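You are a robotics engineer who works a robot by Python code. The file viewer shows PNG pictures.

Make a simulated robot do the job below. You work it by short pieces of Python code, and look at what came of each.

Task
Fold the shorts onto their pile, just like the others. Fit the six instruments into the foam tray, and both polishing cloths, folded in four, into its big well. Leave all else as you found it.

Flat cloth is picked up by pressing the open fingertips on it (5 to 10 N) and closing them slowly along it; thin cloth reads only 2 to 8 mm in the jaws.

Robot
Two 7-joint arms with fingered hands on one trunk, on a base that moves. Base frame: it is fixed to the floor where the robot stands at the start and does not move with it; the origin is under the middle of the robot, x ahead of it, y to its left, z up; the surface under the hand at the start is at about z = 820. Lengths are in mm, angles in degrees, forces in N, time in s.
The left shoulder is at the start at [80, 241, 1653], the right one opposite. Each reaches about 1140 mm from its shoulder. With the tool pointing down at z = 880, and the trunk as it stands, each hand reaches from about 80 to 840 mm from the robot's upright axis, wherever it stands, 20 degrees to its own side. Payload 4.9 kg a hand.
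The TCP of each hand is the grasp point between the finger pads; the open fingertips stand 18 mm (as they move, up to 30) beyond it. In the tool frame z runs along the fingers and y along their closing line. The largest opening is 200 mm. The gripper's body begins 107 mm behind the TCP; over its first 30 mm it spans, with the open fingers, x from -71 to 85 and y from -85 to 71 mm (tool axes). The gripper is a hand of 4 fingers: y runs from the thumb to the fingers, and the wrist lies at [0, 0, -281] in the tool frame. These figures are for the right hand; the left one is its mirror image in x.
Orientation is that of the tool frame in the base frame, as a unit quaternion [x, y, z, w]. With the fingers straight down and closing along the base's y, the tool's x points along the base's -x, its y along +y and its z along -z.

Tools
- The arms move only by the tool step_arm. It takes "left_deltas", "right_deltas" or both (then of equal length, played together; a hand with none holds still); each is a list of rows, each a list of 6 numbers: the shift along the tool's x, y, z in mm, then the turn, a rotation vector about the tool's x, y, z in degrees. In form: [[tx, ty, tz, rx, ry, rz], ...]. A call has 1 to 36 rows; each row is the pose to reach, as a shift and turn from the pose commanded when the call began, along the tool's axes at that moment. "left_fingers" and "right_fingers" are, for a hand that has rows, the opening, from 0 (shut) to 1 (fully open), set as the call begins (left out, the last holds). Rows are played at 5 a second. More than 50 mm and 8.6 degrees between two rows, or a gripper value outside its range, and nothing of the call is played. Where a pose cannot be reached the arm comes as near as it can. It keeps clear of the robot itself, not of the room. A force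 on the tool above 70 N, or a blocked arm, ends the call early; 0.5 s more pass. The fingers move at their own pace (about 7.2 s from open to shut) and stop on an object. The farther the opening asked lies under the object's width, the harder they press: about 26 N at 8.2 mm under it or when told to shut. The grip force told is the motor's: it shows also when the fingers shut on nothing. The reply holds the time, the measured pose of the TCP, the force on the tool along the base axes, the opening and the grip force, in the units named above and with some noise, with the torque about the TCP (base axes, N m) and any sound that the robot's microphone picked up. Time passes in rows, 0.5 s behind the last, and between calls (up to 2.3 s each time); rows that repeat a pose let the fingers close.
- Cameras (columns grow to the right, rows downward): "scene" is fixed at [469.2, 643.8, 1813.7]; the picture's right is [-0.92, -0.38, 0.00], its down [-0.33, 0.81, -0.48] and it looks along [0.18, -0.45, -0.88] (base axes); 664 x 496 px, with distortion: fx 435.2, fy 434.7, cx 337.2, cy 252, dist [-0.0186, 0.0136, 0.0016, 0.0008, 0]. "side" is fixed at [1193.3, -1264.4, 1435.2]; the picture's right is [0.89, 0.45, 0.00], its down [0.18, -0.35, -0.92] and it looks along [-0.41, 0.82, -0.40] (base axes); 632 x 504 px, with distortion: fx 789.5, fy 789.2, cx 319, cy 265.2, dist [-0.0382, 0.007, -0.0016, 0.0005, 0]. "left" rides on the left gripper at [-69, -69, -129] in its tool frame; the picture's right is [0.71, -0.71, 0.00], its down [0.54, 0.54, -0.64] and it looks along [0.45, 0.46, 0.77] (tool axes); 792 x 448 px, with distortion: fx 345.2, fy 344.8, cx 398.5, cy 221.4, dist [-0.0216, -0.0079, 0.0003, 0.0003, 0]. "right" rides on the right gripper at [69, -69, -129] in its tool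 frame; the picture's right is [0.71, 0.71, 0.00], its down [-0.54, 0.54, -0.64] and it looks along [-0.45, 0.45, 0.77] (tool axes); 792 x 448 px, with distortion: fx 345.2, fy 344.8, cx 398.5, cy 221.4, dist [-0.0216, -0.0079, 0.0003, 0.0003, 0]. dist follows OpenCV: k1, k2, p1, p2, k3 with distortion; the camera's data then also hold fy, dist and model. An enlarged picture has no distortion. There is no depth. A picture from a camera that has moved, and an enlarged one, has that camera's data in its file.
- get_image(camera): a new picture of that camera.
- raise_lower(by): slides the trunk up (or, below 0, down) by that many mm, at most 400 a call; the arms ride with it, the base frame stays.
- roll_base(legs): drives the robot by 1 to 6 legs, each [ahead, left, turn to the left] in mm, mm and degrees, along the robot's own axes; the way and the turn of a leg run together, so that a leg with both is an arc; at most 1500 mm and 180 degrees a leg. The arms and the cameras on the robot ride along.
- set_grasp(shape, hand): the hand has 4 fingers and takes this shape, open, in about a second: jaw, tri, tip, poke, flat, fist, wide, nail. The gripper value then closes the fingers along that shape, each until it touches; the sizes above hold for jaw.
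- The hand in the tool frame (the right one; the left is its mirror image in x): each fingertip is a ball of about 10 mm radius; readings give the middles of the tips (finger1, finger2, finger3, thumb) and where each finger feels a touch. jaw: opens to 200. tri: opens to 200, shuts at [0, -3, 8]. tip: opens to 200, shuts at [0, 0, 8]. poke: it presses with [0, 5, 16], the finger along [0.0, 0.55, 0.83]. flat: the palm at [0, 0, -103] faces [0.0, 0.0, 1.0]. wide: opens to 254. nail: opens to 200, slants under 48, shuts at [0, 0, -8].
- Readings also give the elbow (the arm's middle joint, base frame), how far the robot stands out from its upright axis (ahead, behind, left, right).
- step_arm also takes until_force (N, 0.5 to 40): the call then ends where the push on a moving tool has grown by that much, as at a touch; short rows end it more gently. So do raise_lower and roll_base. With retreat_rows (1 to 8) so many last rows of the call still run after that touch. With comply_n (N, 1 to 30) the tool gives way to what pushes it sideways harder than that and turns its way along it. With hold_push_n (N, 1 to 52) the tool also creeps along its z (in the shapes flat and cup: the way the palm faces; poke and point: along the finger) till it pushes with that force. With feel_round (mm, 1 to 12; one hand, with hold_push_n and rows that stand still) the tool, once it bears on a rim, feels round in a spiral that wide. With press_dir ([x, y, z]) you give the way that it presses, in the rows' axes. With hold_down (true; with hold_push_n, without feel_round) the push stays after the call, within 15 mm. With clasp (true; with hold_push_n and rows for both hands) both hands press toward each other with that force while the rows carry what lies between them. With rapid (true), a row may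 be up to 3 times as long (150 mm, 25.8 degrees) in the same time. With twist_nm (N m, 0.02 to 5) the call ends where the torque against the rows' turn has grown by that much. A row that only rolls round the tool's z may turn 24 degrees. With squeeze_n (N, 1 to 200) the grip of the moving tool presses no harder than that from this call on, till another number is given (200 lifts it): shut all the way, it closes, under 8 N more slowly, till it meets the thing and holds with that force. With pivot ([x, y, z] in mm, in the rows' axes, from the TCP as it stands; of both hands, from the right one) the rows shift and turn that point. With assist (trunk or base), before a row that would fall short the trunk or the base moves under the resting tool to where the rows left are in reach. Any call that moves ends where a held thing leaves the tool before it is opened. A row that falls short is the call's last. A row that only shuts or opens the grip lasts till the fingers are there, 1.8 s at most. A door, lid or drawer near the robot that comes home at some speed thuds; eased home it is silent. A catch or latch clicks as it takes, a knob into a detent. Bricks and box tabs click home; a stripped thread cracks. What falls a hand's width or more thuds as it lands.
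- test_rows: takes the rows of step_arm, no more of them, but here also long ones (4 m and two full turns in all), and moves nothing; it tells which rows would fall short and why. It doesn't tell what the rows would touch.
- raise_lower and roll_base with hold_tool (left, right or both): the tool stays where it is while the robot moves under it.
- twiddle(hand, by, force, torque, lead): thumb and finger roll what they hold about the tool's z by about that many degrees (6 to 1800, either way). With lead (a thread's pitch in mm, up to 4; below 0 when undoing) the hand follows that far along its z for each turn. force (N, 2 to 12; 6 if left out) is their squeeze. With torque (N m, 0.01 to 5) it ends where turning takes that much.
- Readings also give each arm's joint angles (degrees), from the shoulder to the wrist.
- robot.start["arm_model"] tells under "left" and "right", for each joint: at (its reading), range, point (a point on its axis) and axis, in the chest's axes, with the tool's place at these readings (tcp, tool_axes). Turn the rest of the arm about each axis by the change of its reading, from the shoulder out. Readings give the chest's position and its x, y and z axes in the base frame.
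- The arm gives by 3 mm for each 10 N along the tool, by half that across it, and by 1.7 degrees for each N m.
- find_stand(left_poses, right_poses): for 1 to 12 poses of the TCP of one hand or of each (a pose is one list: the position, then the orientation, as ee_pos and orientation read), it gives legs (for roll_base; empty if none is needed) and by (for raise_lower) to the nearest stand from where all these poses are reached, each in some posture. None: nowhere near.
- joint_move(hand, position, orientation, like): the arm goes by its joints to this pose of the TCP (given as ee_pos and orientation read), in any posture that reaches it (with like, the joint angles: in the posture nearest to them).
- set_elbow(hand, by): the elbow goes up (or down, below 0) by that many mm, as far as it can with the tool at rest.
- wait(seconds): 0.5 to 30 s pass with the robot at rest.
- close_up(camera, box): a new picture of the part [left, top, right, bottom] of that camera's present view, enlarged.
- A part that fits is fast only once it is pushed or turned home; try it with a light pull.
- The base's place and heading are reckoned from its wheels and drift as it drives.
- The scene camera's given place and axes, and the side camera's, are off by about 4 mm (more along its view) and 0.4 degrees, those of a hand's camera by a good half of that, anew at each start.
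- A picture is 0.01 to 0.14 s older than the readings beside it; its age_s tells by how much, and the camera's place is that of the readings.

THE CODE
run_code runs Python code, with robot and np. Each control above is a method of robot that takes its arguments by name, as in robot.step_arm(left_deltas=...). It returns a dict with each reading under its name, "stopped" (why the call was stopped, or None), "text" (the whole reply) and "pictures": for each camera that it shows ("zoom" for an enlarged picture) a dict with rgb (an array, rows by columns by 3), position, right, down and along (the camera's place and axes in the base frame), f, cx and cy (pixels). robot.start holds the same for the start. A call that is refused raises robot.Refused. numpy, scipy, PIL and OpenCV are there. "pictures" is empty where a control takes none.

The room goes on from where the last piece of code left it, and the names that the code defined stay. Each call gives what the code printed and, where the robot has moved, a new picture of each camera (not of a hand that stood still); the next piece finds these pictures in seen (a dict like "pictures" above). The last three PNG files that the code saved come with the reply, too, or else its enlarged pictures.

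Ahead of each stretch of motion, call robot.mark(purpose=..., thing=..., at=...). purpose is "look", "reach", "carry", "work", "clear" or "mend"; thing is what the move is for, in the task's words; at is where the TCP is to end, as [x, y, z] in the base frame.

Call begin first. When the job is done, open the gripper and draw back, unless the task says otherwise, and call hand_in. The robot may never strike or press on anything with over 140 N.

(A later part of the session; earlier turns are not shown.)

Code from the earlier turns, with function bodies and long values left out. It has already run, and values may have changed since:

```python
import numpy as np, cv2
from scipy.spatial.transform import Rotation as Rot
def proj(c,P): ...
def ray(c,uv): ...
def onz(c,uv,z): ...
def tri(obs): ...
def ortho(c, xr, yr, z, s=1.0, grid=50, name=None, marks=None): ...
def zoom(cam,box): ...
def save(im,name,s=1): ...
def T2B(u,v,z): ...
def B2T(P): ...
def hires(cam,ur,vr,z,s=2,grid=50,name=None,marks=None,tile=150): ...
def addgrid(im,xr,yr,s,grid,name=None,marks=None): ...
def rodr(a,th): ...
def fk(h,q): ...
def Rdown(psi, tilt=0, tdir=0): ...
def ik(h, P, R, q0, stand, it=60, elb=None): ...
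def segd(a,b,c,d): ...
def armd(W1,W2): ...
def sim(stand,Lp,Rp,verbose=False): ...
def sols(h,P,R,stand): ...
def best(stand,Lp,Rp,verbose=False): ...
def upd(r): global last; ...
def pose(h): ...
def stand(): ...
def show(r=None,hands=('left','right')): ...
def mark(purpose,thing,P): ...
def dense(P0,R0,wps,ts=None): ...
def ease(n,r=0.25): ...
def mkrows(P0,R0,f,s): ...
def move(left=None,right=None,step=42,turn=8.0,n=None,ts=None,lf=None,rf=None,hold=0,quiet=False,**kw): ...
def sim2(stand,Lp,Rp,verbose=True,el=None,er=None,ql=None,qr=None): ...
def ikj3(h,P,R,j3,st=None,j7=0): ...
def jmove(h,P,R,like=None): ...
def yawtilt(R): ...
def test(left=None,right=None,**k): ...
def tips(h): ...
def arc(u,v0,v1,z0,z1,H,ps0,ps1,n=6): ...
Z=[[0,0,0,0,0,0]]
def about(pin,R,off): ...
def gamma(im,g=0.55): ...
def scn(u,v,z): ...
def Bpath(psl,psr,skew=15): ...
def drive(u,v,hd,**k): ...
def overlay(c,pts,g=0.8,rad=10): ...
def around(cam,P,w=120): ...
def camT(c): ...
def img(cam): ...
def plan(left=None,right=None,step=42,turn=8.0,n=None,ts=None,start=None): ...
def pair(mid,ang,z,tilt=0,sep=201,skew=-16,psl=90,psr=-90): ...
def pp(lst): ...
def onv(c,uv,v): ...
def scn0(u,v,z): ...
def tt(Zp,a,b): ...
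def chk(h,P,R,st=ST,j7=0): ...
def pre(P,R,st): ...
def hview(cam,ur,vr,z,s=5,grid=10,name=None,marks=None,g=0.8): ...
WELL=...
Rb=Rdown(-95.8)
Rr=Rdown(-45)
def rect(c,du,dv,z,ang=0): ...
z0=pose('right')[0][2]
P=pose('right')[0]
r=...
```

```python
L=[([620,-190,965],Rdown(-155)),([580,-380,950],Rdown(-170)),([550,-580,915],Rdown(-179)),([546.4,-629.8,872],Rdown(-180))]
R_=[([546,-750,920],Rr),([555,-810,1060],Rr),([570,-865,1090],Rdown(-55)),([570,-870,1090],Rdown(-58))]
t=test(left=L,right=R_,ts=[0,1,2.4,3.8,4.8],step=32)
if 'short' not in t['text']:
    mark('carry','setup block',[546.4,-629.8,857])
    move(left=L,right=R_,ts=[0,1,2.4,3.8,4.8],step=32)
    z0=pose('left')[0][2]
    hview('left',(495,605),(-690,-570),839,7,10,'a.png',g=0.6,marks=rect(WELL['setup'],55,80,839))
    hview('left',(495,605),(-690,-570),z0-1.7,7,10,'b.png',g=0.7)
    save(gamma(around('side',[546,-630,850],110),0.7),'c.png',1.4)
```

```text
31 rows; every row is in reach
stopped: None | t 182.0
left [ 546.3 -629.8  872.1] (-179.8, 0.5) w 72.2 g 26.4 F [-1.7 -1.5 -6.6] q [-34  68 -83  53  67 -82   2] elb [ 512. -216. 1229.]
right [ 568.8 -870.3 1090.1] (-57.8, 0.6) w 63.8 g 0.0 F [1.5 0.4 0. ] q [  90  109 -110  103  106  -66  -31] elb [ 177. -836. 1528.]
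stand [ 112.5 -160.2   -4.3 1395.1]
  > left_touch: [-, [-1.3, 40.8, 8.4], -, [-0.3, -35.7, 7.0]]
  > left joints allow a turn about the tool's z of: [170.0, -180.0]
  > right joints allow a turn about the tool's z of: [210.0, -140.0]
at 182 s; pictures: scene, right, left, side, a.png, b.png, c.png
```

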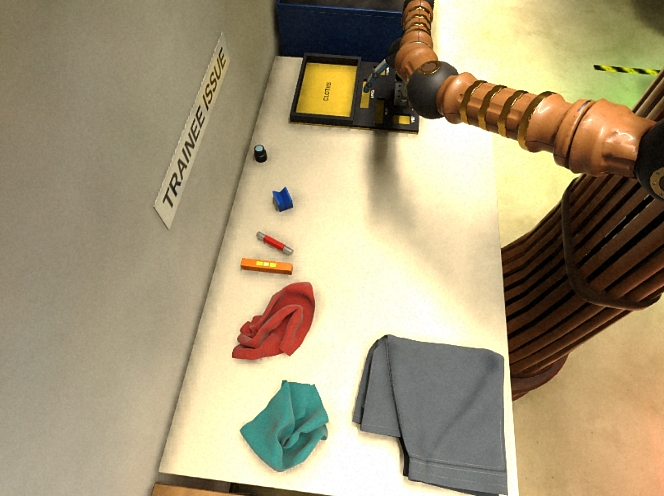

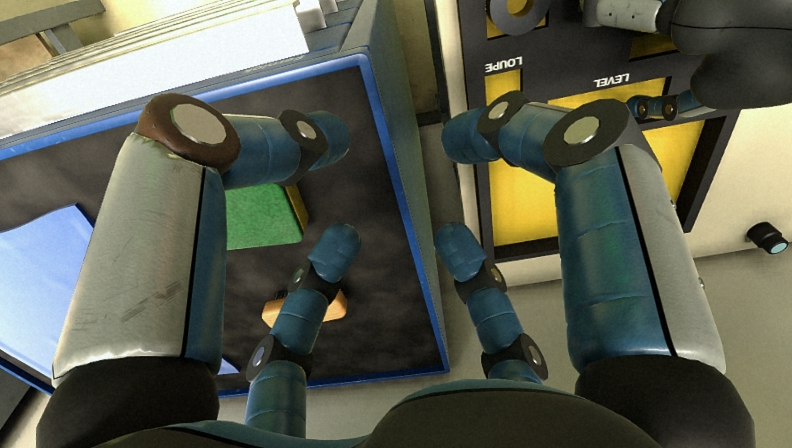

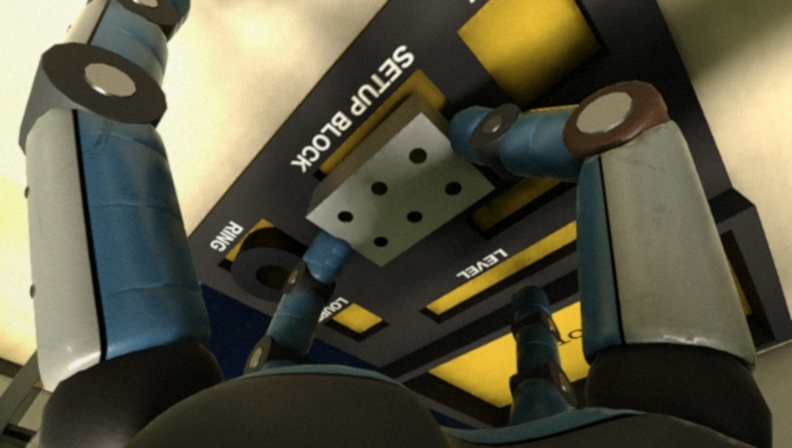

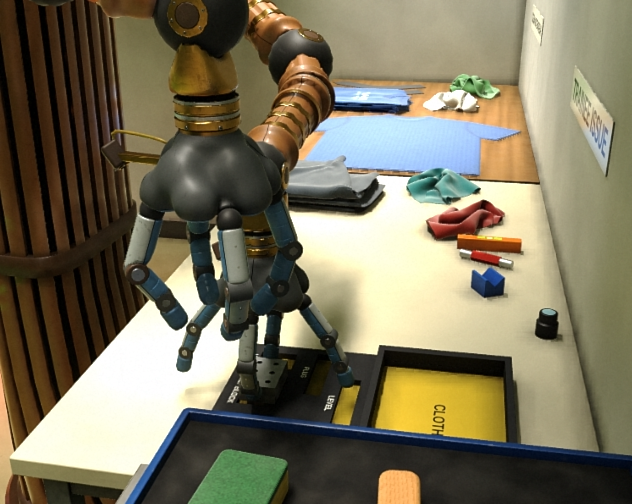

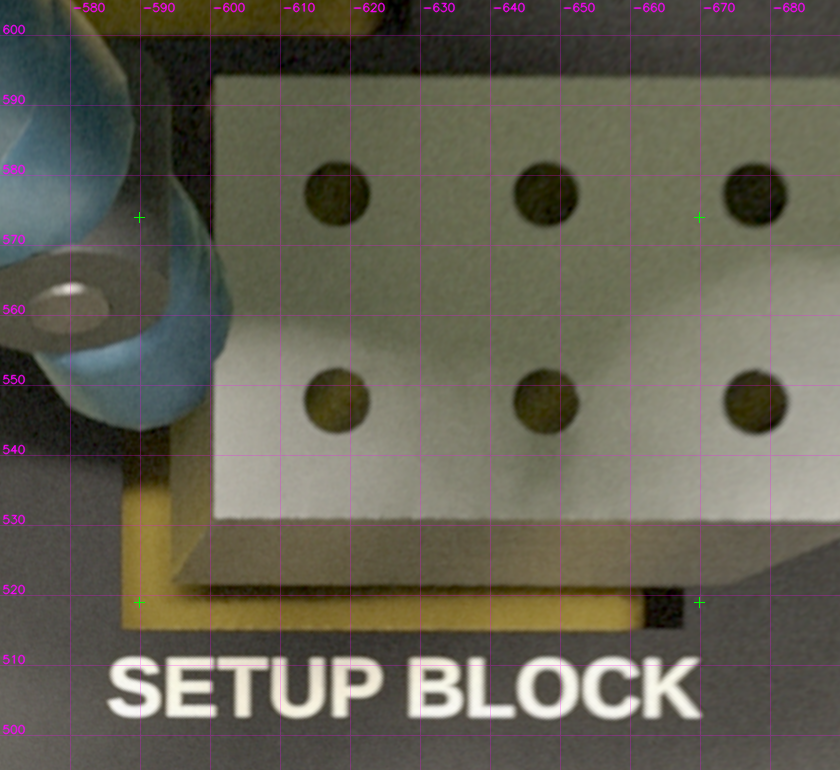

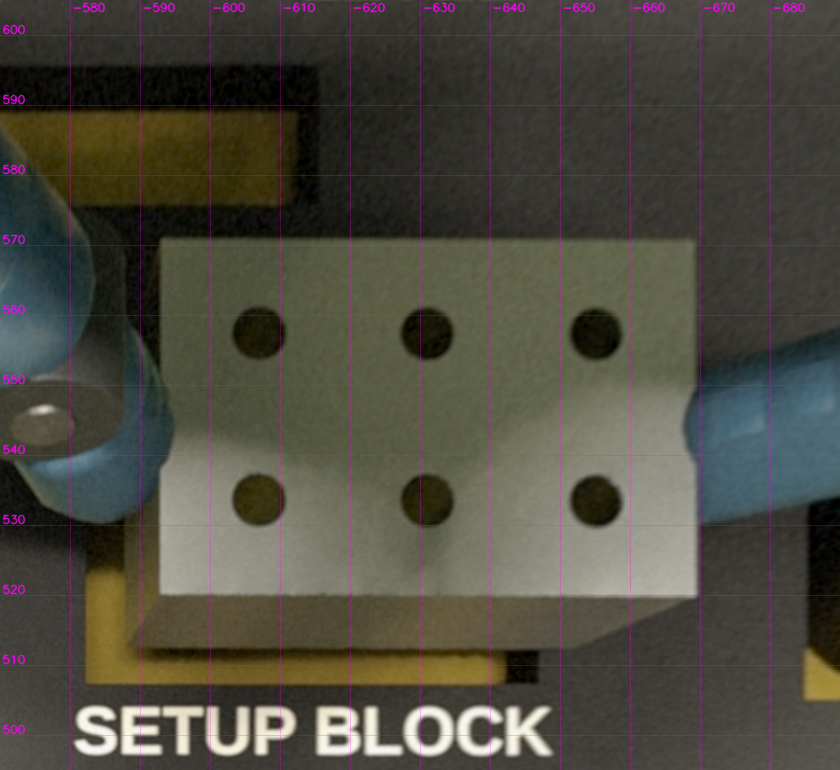

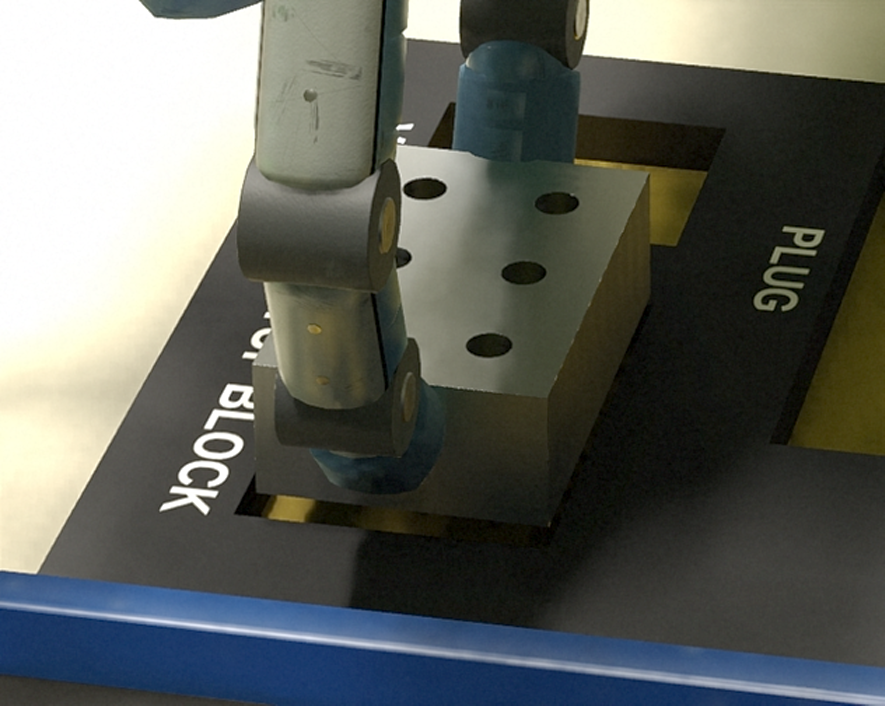

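```python
P=pose('left')[0]
r=move(left=[(P+[-2.9,3.5,-2],None),([P[0]-2.9,P[1]+3.5,855.5],None)],step=4,until_force=9)
hview('left',(495,605),(-690,-570),854.4,6,10,'b.png',g=0.7)
save(gamma(around('side',[546,-630,850],110),0.7),'c.png',1.2)
```

```text
stopped: None | t 183.9
left [ 544.1 -625.9  856.9] (-179.8, 0.4) w 71.8 g 26.3 F [-0.4  0.4 -4.5] q [-34  66 -83  53  66 -81   2] elb [ 510. -213. 1220.]
stand [ 112.5 -160.2   -4.3 1395.2]
  > left_touch: [-, [-1.5, 41.0, 9.8], -, [0.0, -35.7, 7.3]]
  > left joints allow a turn about the tool's z of: [170.0, -180.0]
at 184 s; pictures: scene, left, side, b.png, c.png
```

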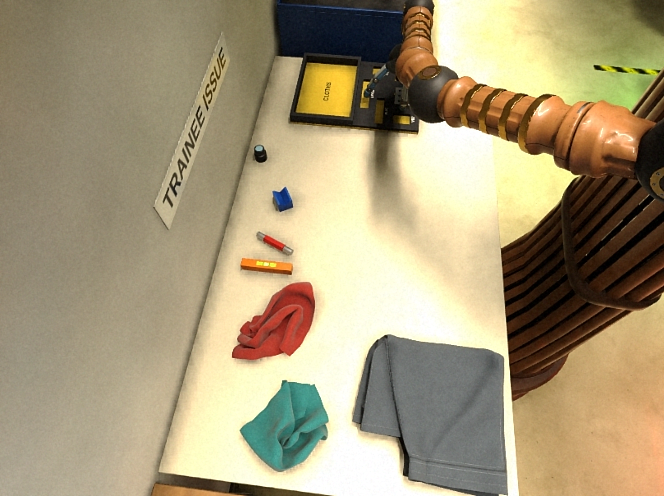

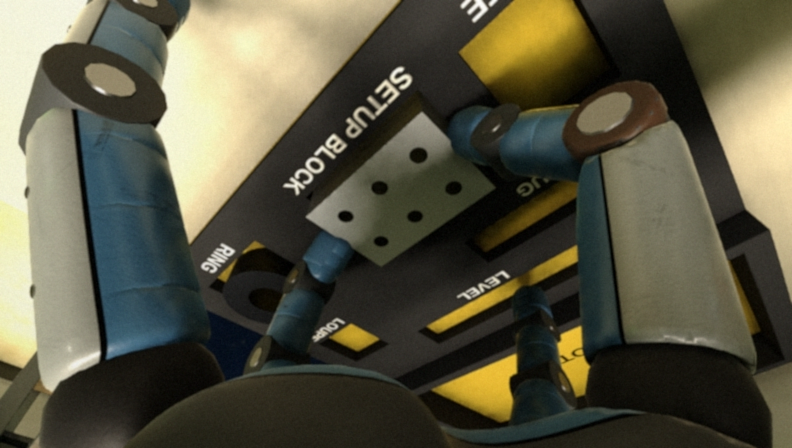

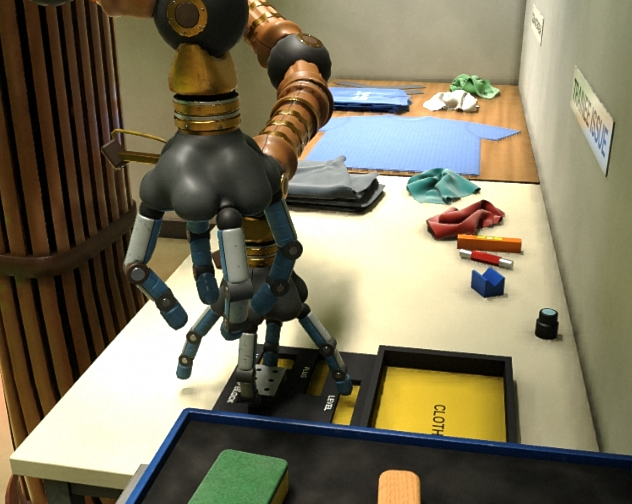

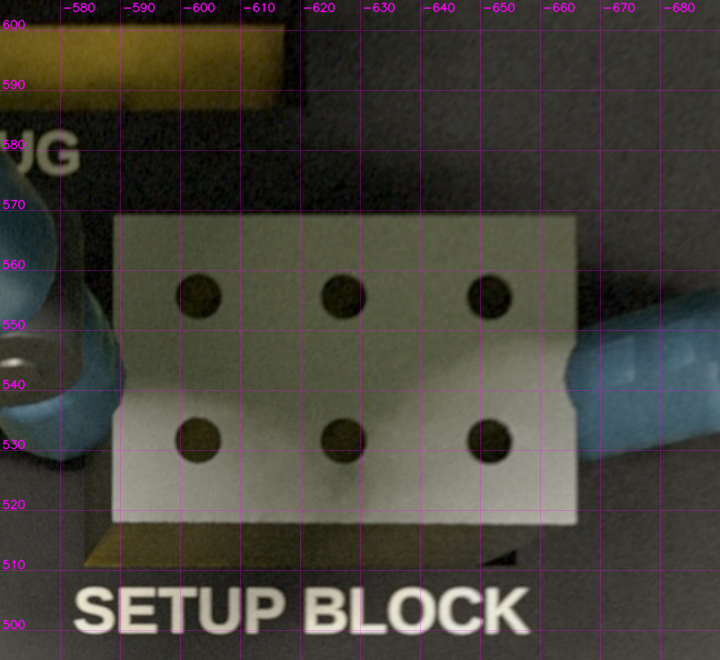

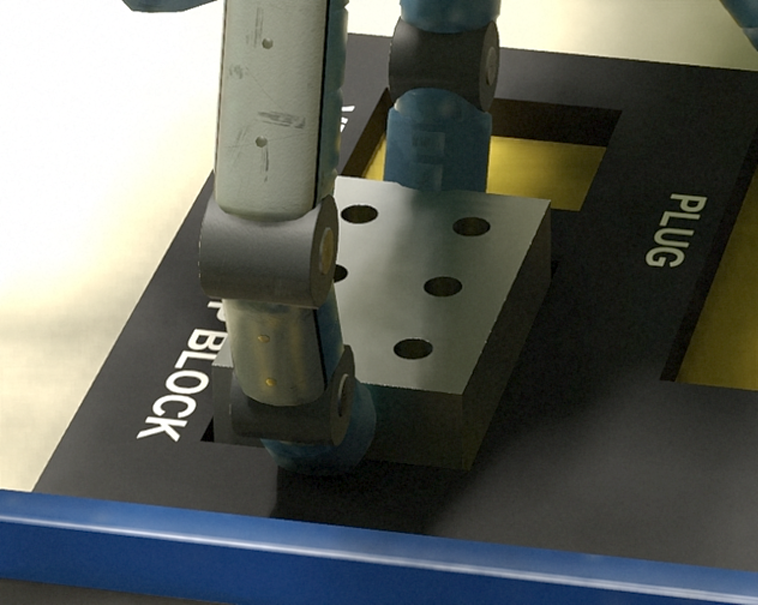

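```python
mark('clear','setup block',[420,300,980])
r=upd(robot.step_arm(left_deltas=Z*3+[[0,0,-4,0,0,0],[0,0,-16,0,0,0],[0,0,-40,0,0,0]],left_fingers=0.43)); show(r,('left',))
L=[([545,-520,960],Rdown(-178)),([520,-150,985],Rdown(-150)),([420,200,985],Rdown(-110)),([335,315,960],Rdown(-90))]
Rp=Rdown(-69.4)
R_=[([580,-850,1090],Rdown(-58)),([640,-640,1060],Rdown(-62)),([780,-270,975],Rdown(-67)),([853,-66,905],Rp)]
t=test(left=L,right=R_,ts=[0,0.7,1.8,2.9,3.7])
if 'short' not in t['text']:
    mark('reach','plug gauge',[855,-65,842])
    move(left=L,right=R_,ts=[0,0.7,1.8,2.9,3.7],rf=0.27,lf=0.0)
    hview('right',(780,950),(-140,50),831,5,10,'a.png',marks=tips('right'))
    save(around('side',[430,320,880],200),'b.png',1.6)
    print(tips('left').round())
```

```text
stopped: None | t 186.5
left [ 543.6 -626.   895.9] (-179.8, 0.5) w 85.1 g 0.0 F [-1.7 -0.8 -4. ] q [-32  69 -83  57  68 -84   4] elb [ 524. -208. 1238.]
stand [ 112.5 -160.2   -4.3 1395.5]
  > left joints allow a turn about the tool's z of: [170.0, -180.0]
43 rows; left hand would fall short: row 21, 22, 23, 24, 25, 26, 27, 28, 29, 30, 31, 32, 33, 34, 35, 36 (row 21: joint 4 at its end (1 is at the shoulder); short by 10.0 mm and 1.0 degrees; the last pose is in reach with the trunk moved by 50.0 mm; with assist the robot looks for a place from which the rows are in reach)
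at 187 s; pictures: scene, left, side
```

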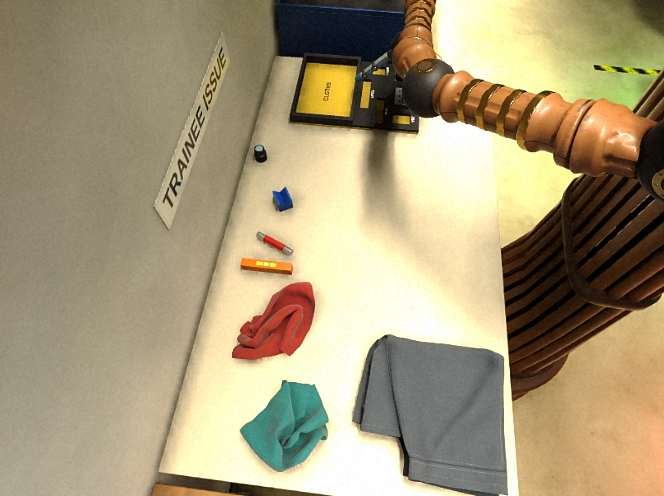

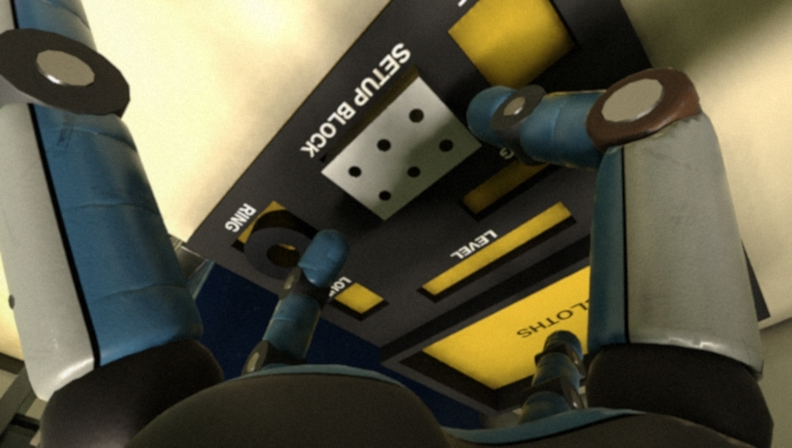

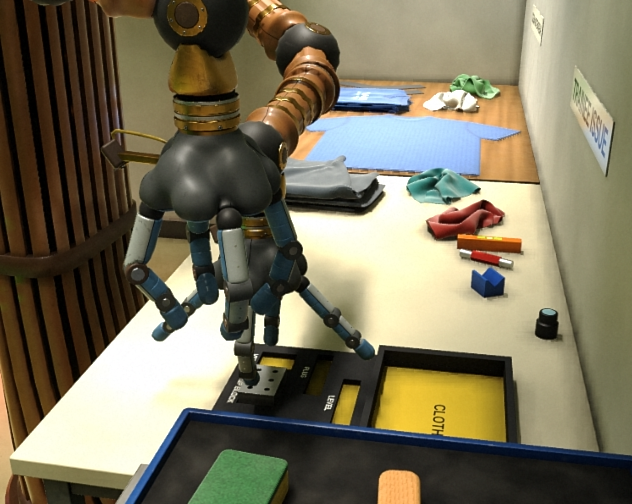

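```python
L=[([555,-520,960],Rdown(-178)),([610,-130,985],Rdown(-155)),([640,220,990],Rdown(-120)),([640,390,990],Rdown(-100))]
t=test(left=L,right=R_,ts=[0,0.7,1.8,2.9,3.7],step=48)
if 'short' not in t['text']:
    mark('reach','plug gauge',[855,-65,842])
    move(left=L,right=R_,ts=[0,0.7,1.8,2.9,3.7],step=48,rf=0.27,lf=0.25)
    hview('right',(780,950),(-140,50),831,5,10,'a.png',marks=tips('right'))
    hview('right',(780,950),(-140,50),847,5,10,'b.png',marks=tips('right'))
```

```text
38 rows; every row is in reach
stopped: None | t 196.4
left [644.6 389.2 991.9] (-100.5, 0.4) w 50.2 g 0.1 F [-1.5 -0.7 -0.7] q [ 96  75 -95 113  74 -92  12] elb [ 243.  504. 1276.]
right [854.1 -67.3 898.9] (-69.1, 0.6) w 53.6 g 0.1 F [1.1 0.1 0. ] q [  -3   84 -111   60   95  -69   38] elb [ 618. -378. 1330.]
stand [ 112.5 -160.2   -4.3 1394.9]
  > left joints allow a turn about the tool's z of: [180.0, -170.0]
  > right joints allow a turn about the tool's z of: [130.0, -210.0]
at 196 s; pictures: scene, right, left, side, a.png, b.png
```

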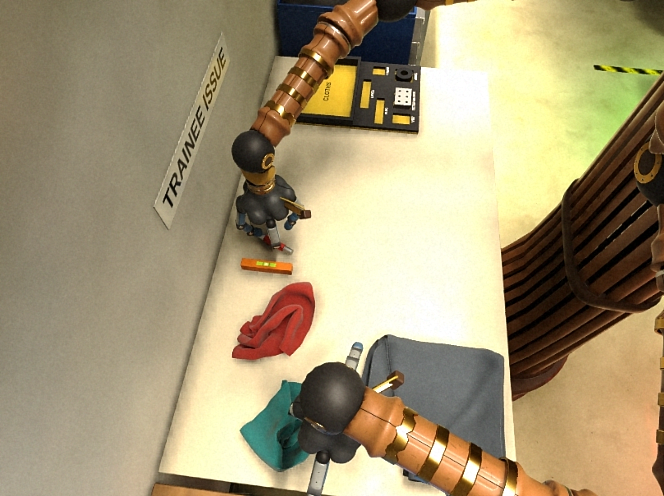

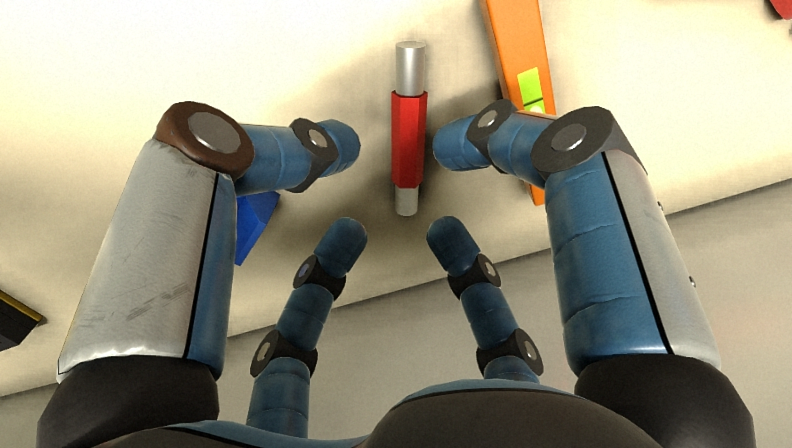

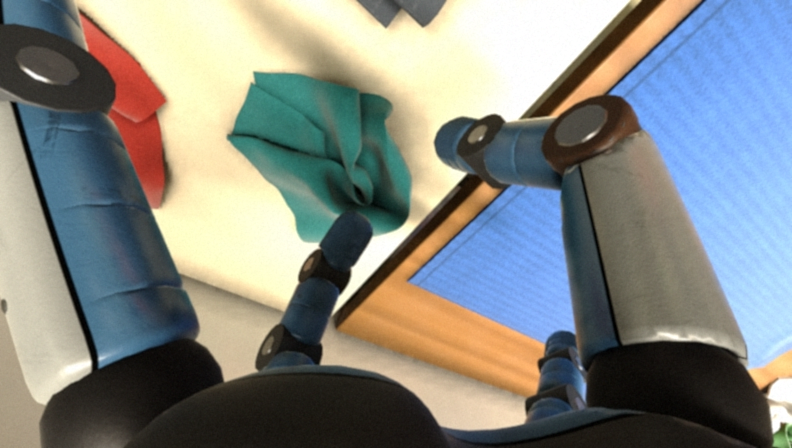

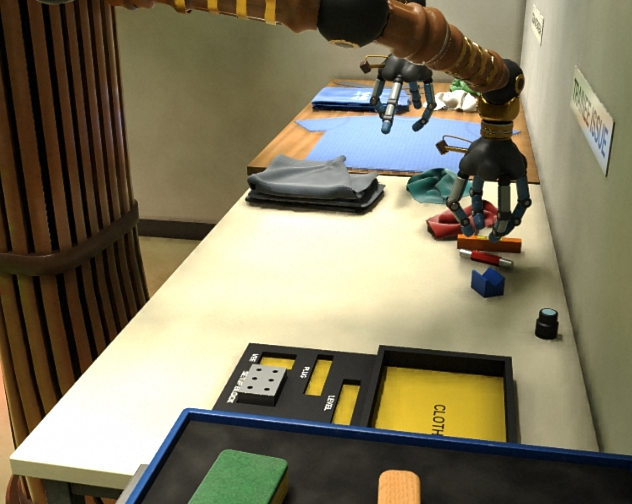

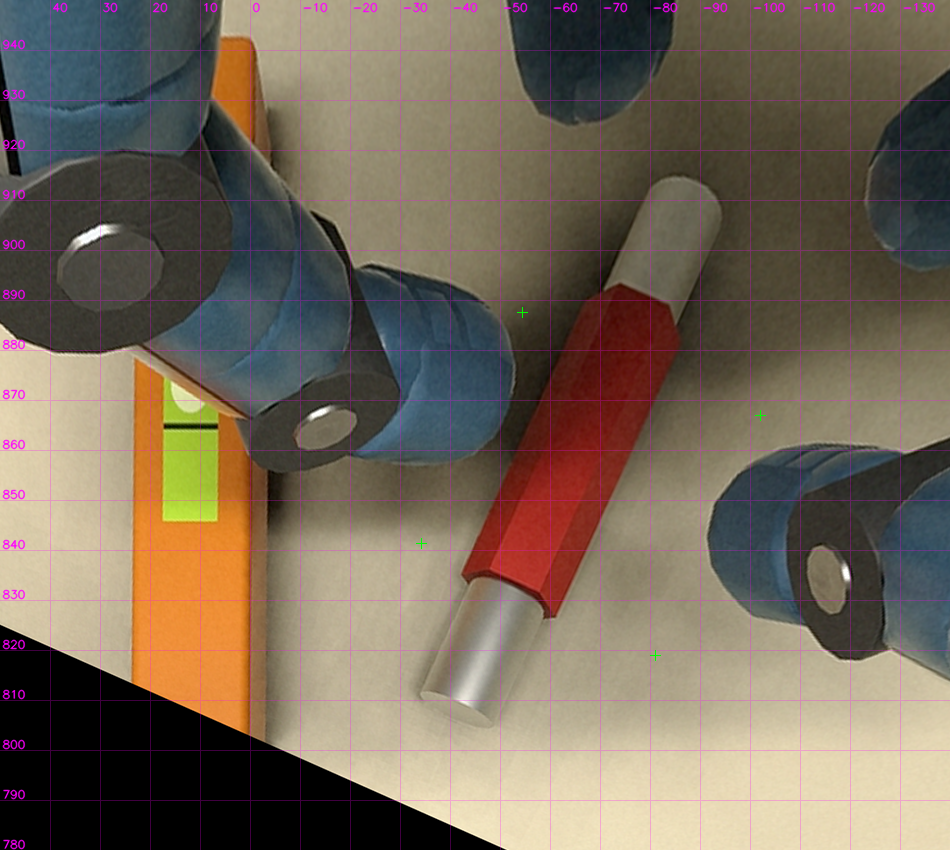

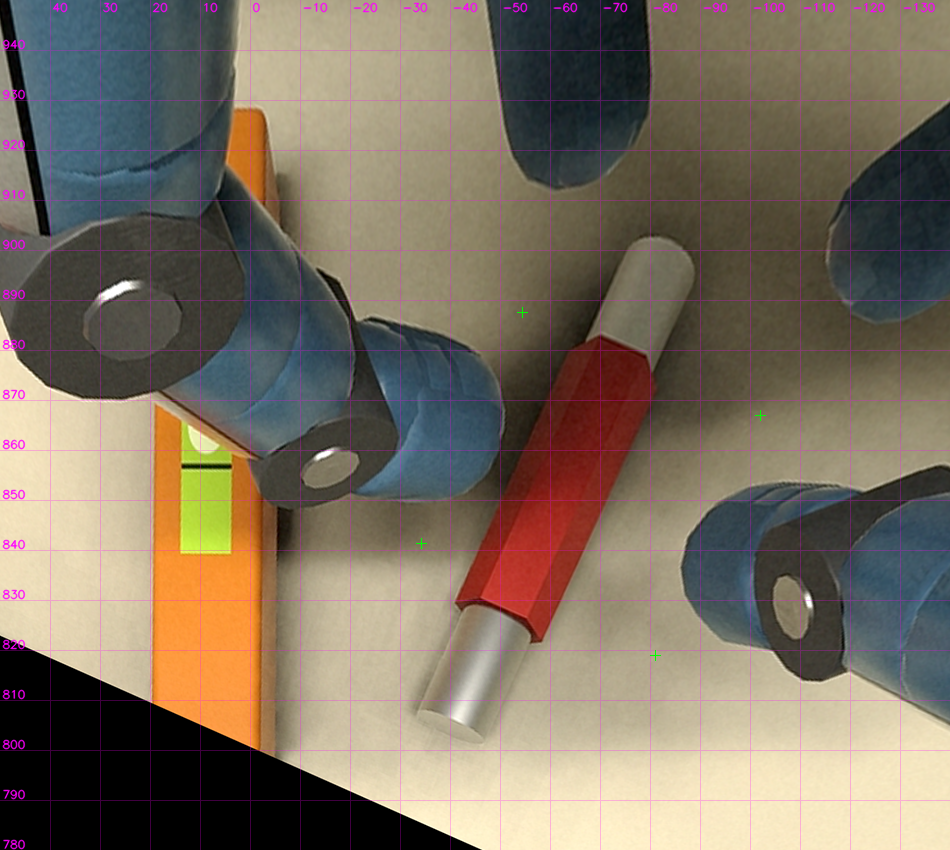

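```python
Rp=Rdown(-69.2)
move(right=[([862.1,-66.3,875],Rp),([862.1,-66.3,842],Rp)],step=10,rf=0.24)
print(tips('right').round(1))
r=upd(robot.step_arm(right_deltas=Z*6,right_fingers=0.0,squeeze_n=12)); show(r,('right',))
hview('right',(780,950),(-140,50),831,5,10,'a.png',marks=tips('right'))
```

```text
stopped: None | t 198.3
right [862.7 -66.6 842.4] (-69.7, 0.1) w 47.5 g 0.0 F [0.9 1.3 0. ] q [  -6   78 -111   52   94  -66   35] elb [ 608. -356. 1291.]
stand [ 112.5 -160.2   -4.3 1395.6]
  > right joints allow a turn about the tool's z of: [140.0, -200.0]
[[851.1 -34.7 833.9]
 [893.3 -55.7 834.9]
 [874.6 -98.5 834.2]
 [831.5 -79.2 834.1]]
stopped: None | t 200.7
right [862.7 -66.2 843.4] (-69.6, 0.1) w 25.1 g 4.7 F [0.9 2.1 2. ] q [  -6   78 -111   52   94  -66   35] elb [ 608. -356. 1292.]
stand [ 112.5 -160.2   -4.3 1395.6]
  > right_touch: [[15.1, -3.7, 10.8], [-4.0, 15.6, 11.5], [-14.9, 3.2, 10.6], [4.6, -17.3, 12.0]]
  > right joints allow a turn about the tool's z of: [140.0, -200.0]
at 201 s; pictures: scene, right, side, a.png
```

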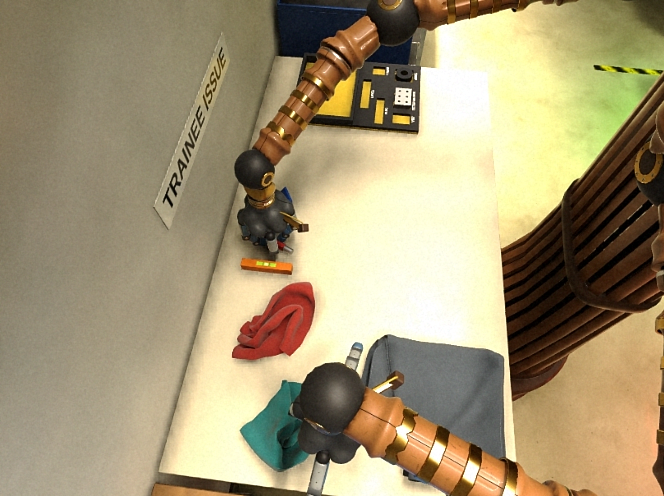

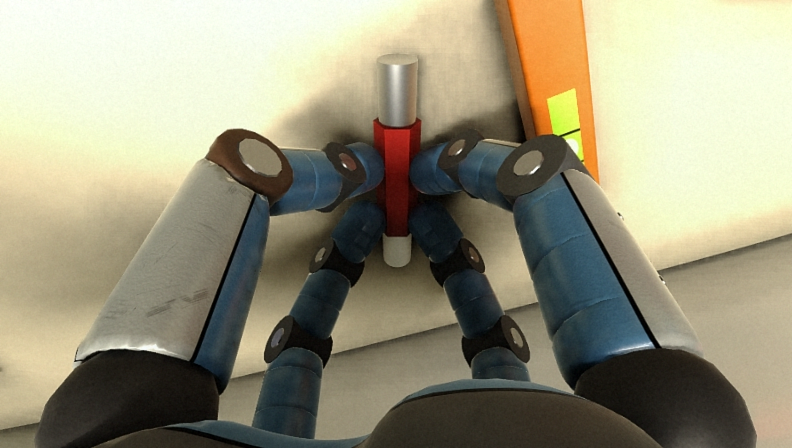

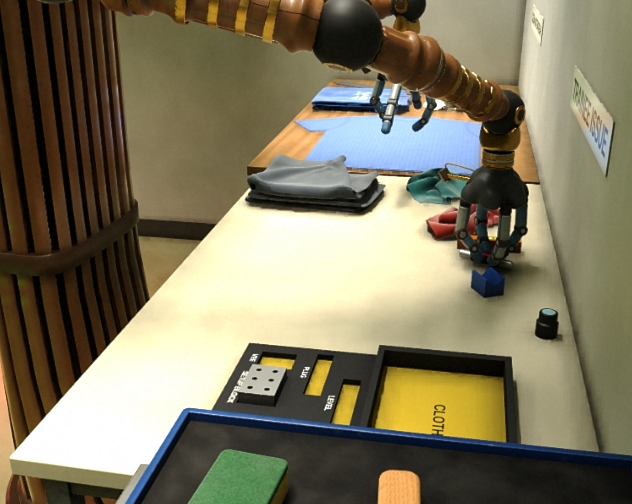

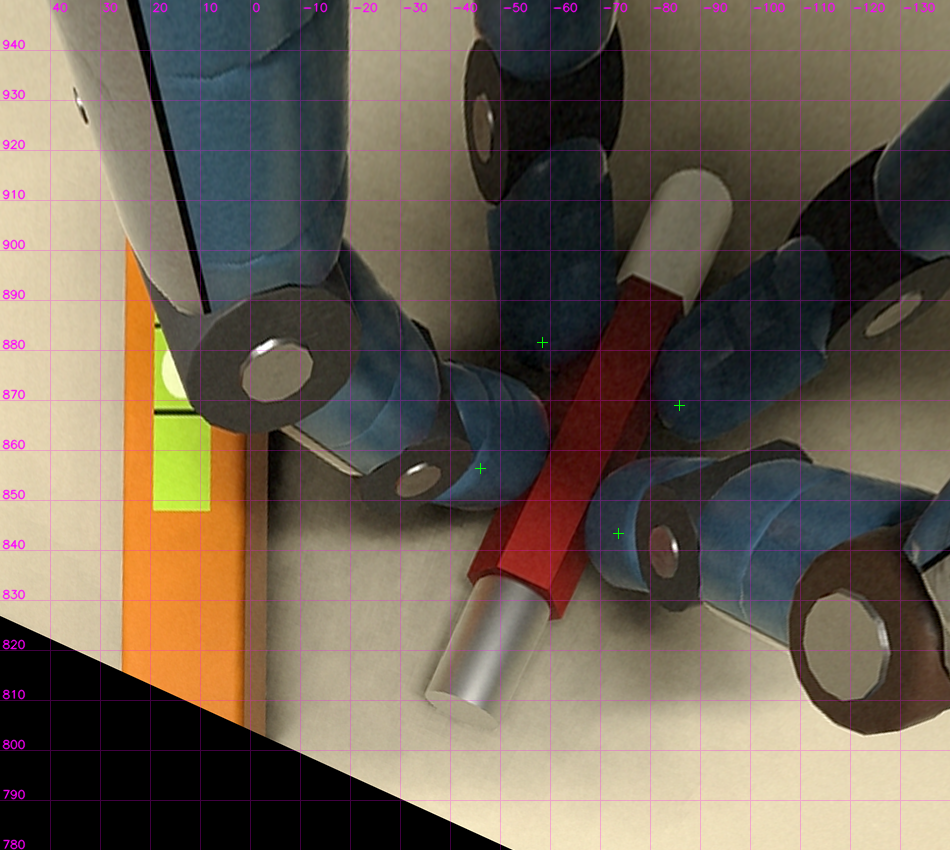

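```python
mark('carry','plug gauge',[616,-578,857])
P=pose('right')[0]
r=move(right=[(P+[0,0,1],None),(P+[0,0,12],None),(P+[-3,-3,45],None)],ts=[0,1.5,3,4.5],n=8)
z0=pose('right')[0][2]
hview('right',(780,950),(-140,50),831+z0-843.4,5,10,'a.png',marks=tips('right'))
```

```text
stopped: None | t 202.8
right [859.4 -69.7 887.3] (-69.7, 0.1) w 26.2 g 12.2 F [ 1.1  0.5 -1.2] q [  -3   83 -111   59   94  -68   38] elb [ 617. -378. 1322.]
stand [ 112.5 -160.2   -4.3 1393.9]
  > right_touch: [[17.1, -5.2, 14.8], [-4.2, 16.0, 14.6], [-15.7, 5.0, 15.5], [4.8, -14.8, 11.4]]
  > right joints allow a turn about the tool's z of: [130.0, -200.0]
at 203 s; pictures: scene, right, side, a.png
```

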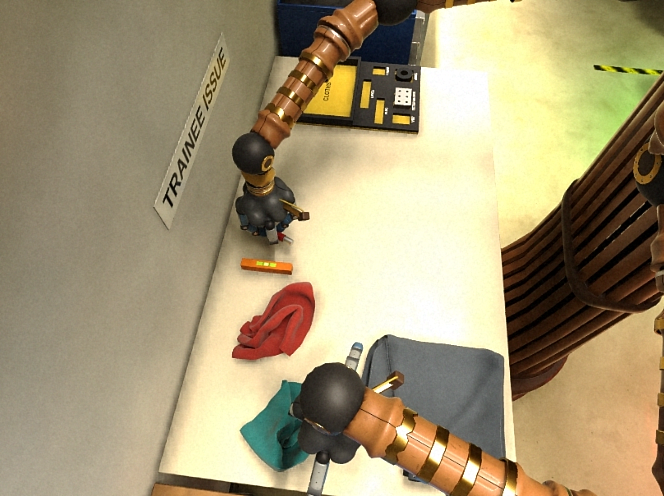

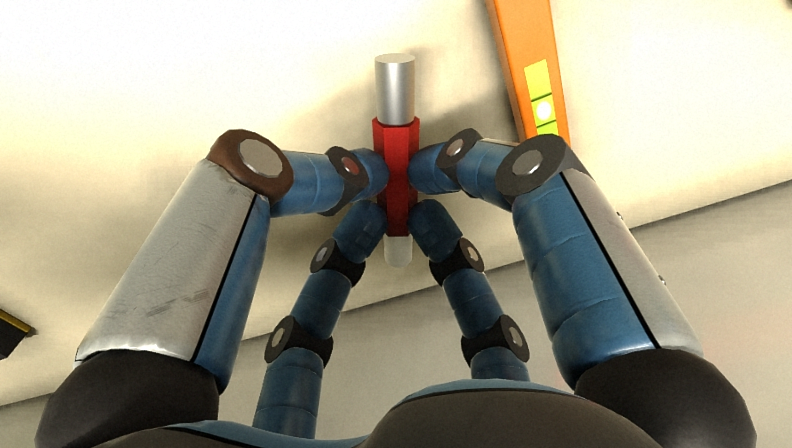

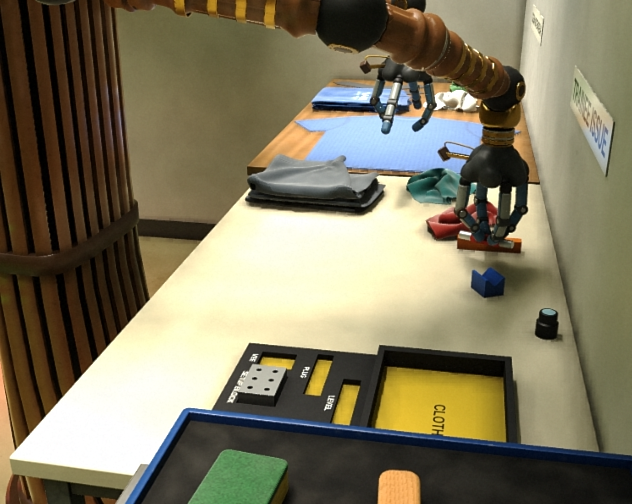

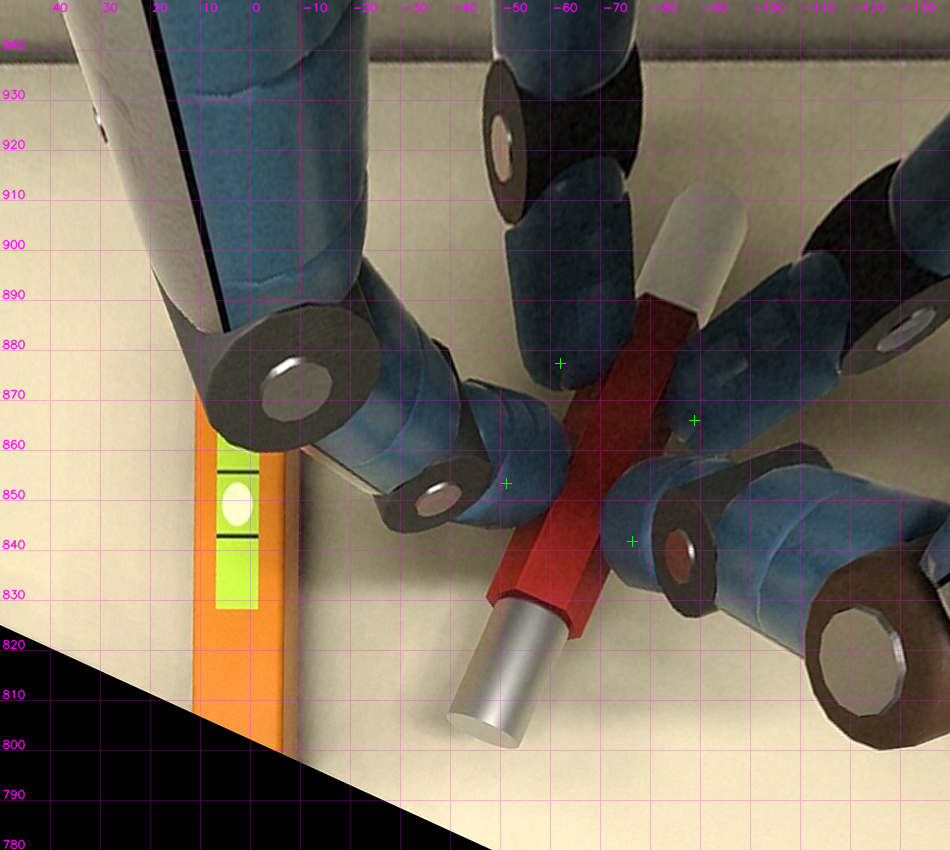

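```python
CMD={}
def spose(h):
    P,R=pose(h)
    if h in CMD:
        Pc,Rc=CMD[h]
        if np.linalg.norm(Pc-P)<3 and np.degrees(Rot.from_matrix(Rc.T@R).magnitude())<1.2: return Pc,Rc
    return P,R
def move(left=None,right=None,step=42,turn=8.0,n=None,ts=None,lf=None,rf=None,hold=0,quiet=False,**kw):
    S={h:spose(h) for h,w in (('left',left),('right',right)) if w is not None}
    o=plan(left,right,step,turn,n,ts,dict(S)); N=len(next(iter(o.values()))[0])
    i=0; nch=int(np.ceil((N+hold)/36)); per=int(np.ceil(N/nch))
    while i<N:
        j=min(N,i+per); a={}
        for h in o:
            P0,R0=S[h]; P=o[h][1][i:j]; R=o[h][2][i:j]
            rows=np.c_[(P-P0)@R0,np.degrees((Rot.from_matrix(R0).inv()*R).as_rotvec())].round(3).tolist()
            if j==N: rows+= [rows[-1]]*min(hold,36-len(rows))
            a[h+'_deltas']=rows; S[h]=(P[-1],R[-1].as_matrix())
        if i==0:
            if lf is not None: a['left_fingers']=lf
            if rf is not None: a['right_fingers']=rf
        r=upd(robot.step_arm(**a,**kw)); i=j
        if r['stopped']: break
    for h in o:
        if r['stopped'] or 'hold_push_n' in kw: CMD.pop(h,None)
        else: CMD[h]=S[h]
    if not quiet: show(r,tuple(o))
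    return r
CMD['right']=(pose('right')[0],Rp)
Rq=Rdown(-135.6)
R_=[([820,-130,935],Rdown(-80)),([680,-430,935],Rdown(-118)),([618,-572,895],Rq),([615.6,-579.3,867],Rq)]
t=test(right=R_,step=34)
if 'short' not in t['text']:
    move(right=R_,step=34)
    z0=pose('right')[0][2]
    hview('right',(575,660),(-650,-495),839,7,10,'a.png',g=0.55,marks=rect(WELL['plug'],24.5,114,839))
    hview('right',(575,660),(-650,-495),z0-12.4,7,10,'b.png',g=0.7)
    save(gamma(around('side',[616,-574,850],110),0.7),'c.png',1.4)
```

```text
26 rows; every row is in reach
stopped: None | t 208.3
right [ 611.7 -578.2  865.7] (-136.0, 0.1) w 25.8 g 12.3 F [ 0.7 -0.1  0.1] q [  63   94 -129  116   75  -53   98] elb [ 377. -809. 1405.]
stand [ 112.5 -160.2   -4.3 1397.3]
  > right_touch: [[17.4, -4.9, 16.8], [-3.8, 15.6, 13.5], [-17.6, 4.8, 15.1], [5.0, -15.9, 10.6]]
  > right joints allow a turn about the tool's z of: [110.0, -270.0]
at 208 s; pictures: scene, right, side, a.png, b.png, c.png
```

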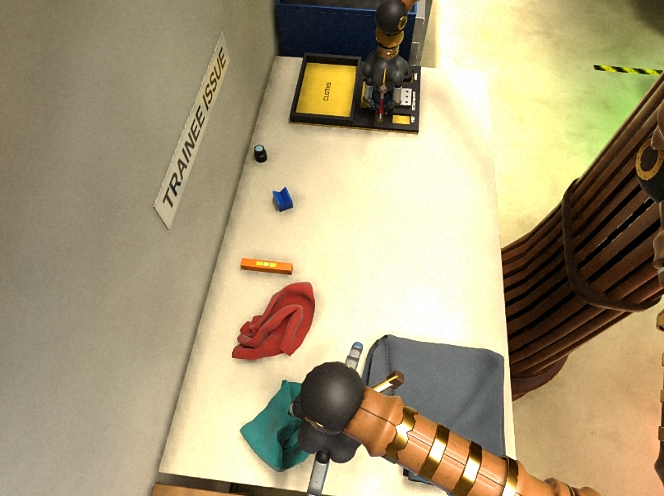

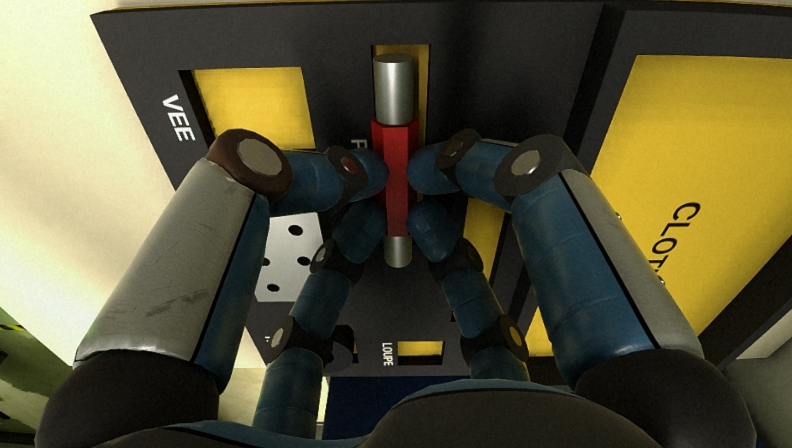

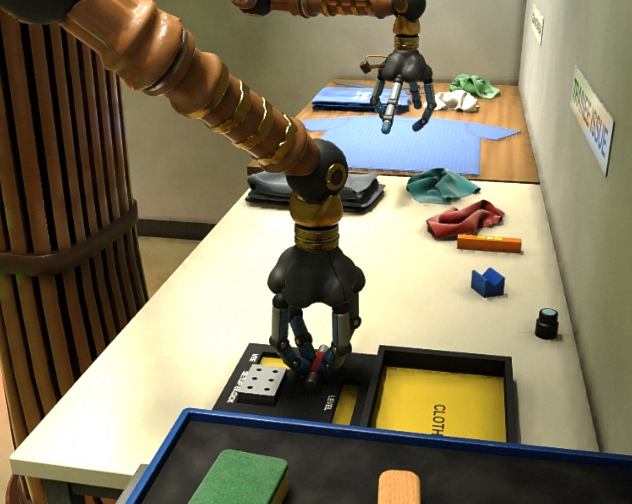

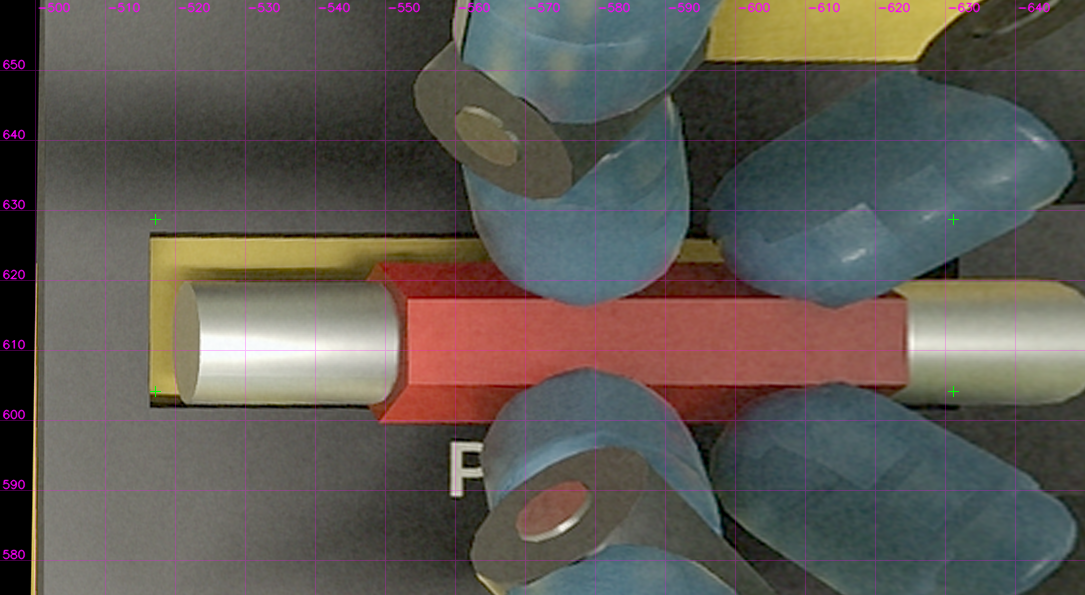

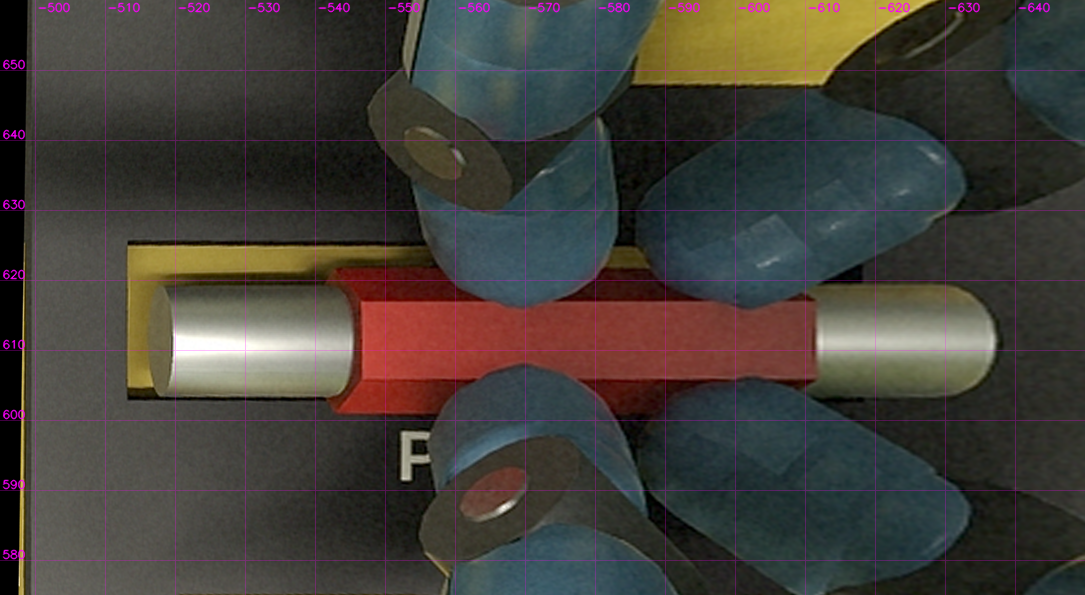

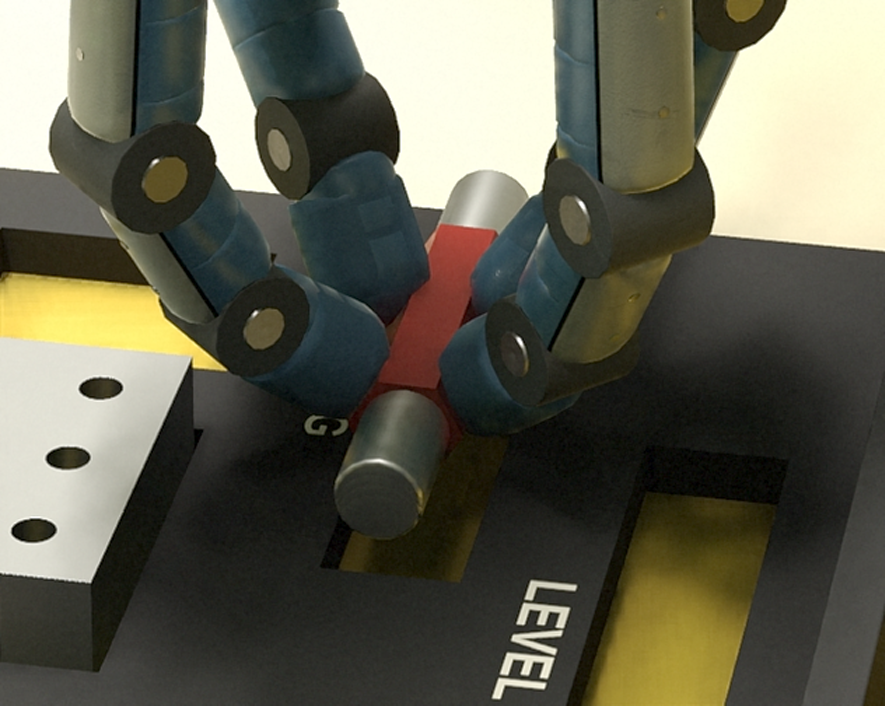

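```python
def nudge(h,d,z,step=3,**kw):
    P,R=pose(h); CMD.pop(h,None)
    return move(**{h:[(P+[d[0],d[1],-1.5],None),([P[0]+d[0],P[1]+d[1],z],None)]},step=step,**kw)
r=nudge('right',(3.0,-0.5),856.5,until_force=6)
hview('right',(575,660),(-650,-495),839.5,6,10,'a.png',g=0.55)
```

```text
stopped: None | t 210.4
right [ 615.2 -578.   856.6] (-135.9, 0.1) w 24.7 g 12.6 F [ 0.5 -0.2  0.9] q [  62   93 -130  114   74  -53   98] elb [ 379. -807. 1396.]
stand [ 112.5 -160.2   -4.3 1397.3]
  > right_touch: [[17.0, -3.4, 16.7], [-4.1, 15.4, 14.3], [-17.8, 5.3, 15.9], [3.2, -15.4, 10.9]]
  > right joints allow a turn about the tool's z of: [120.0, -270.0]
at 210 s; pictures: scene, right, side, a.png
```

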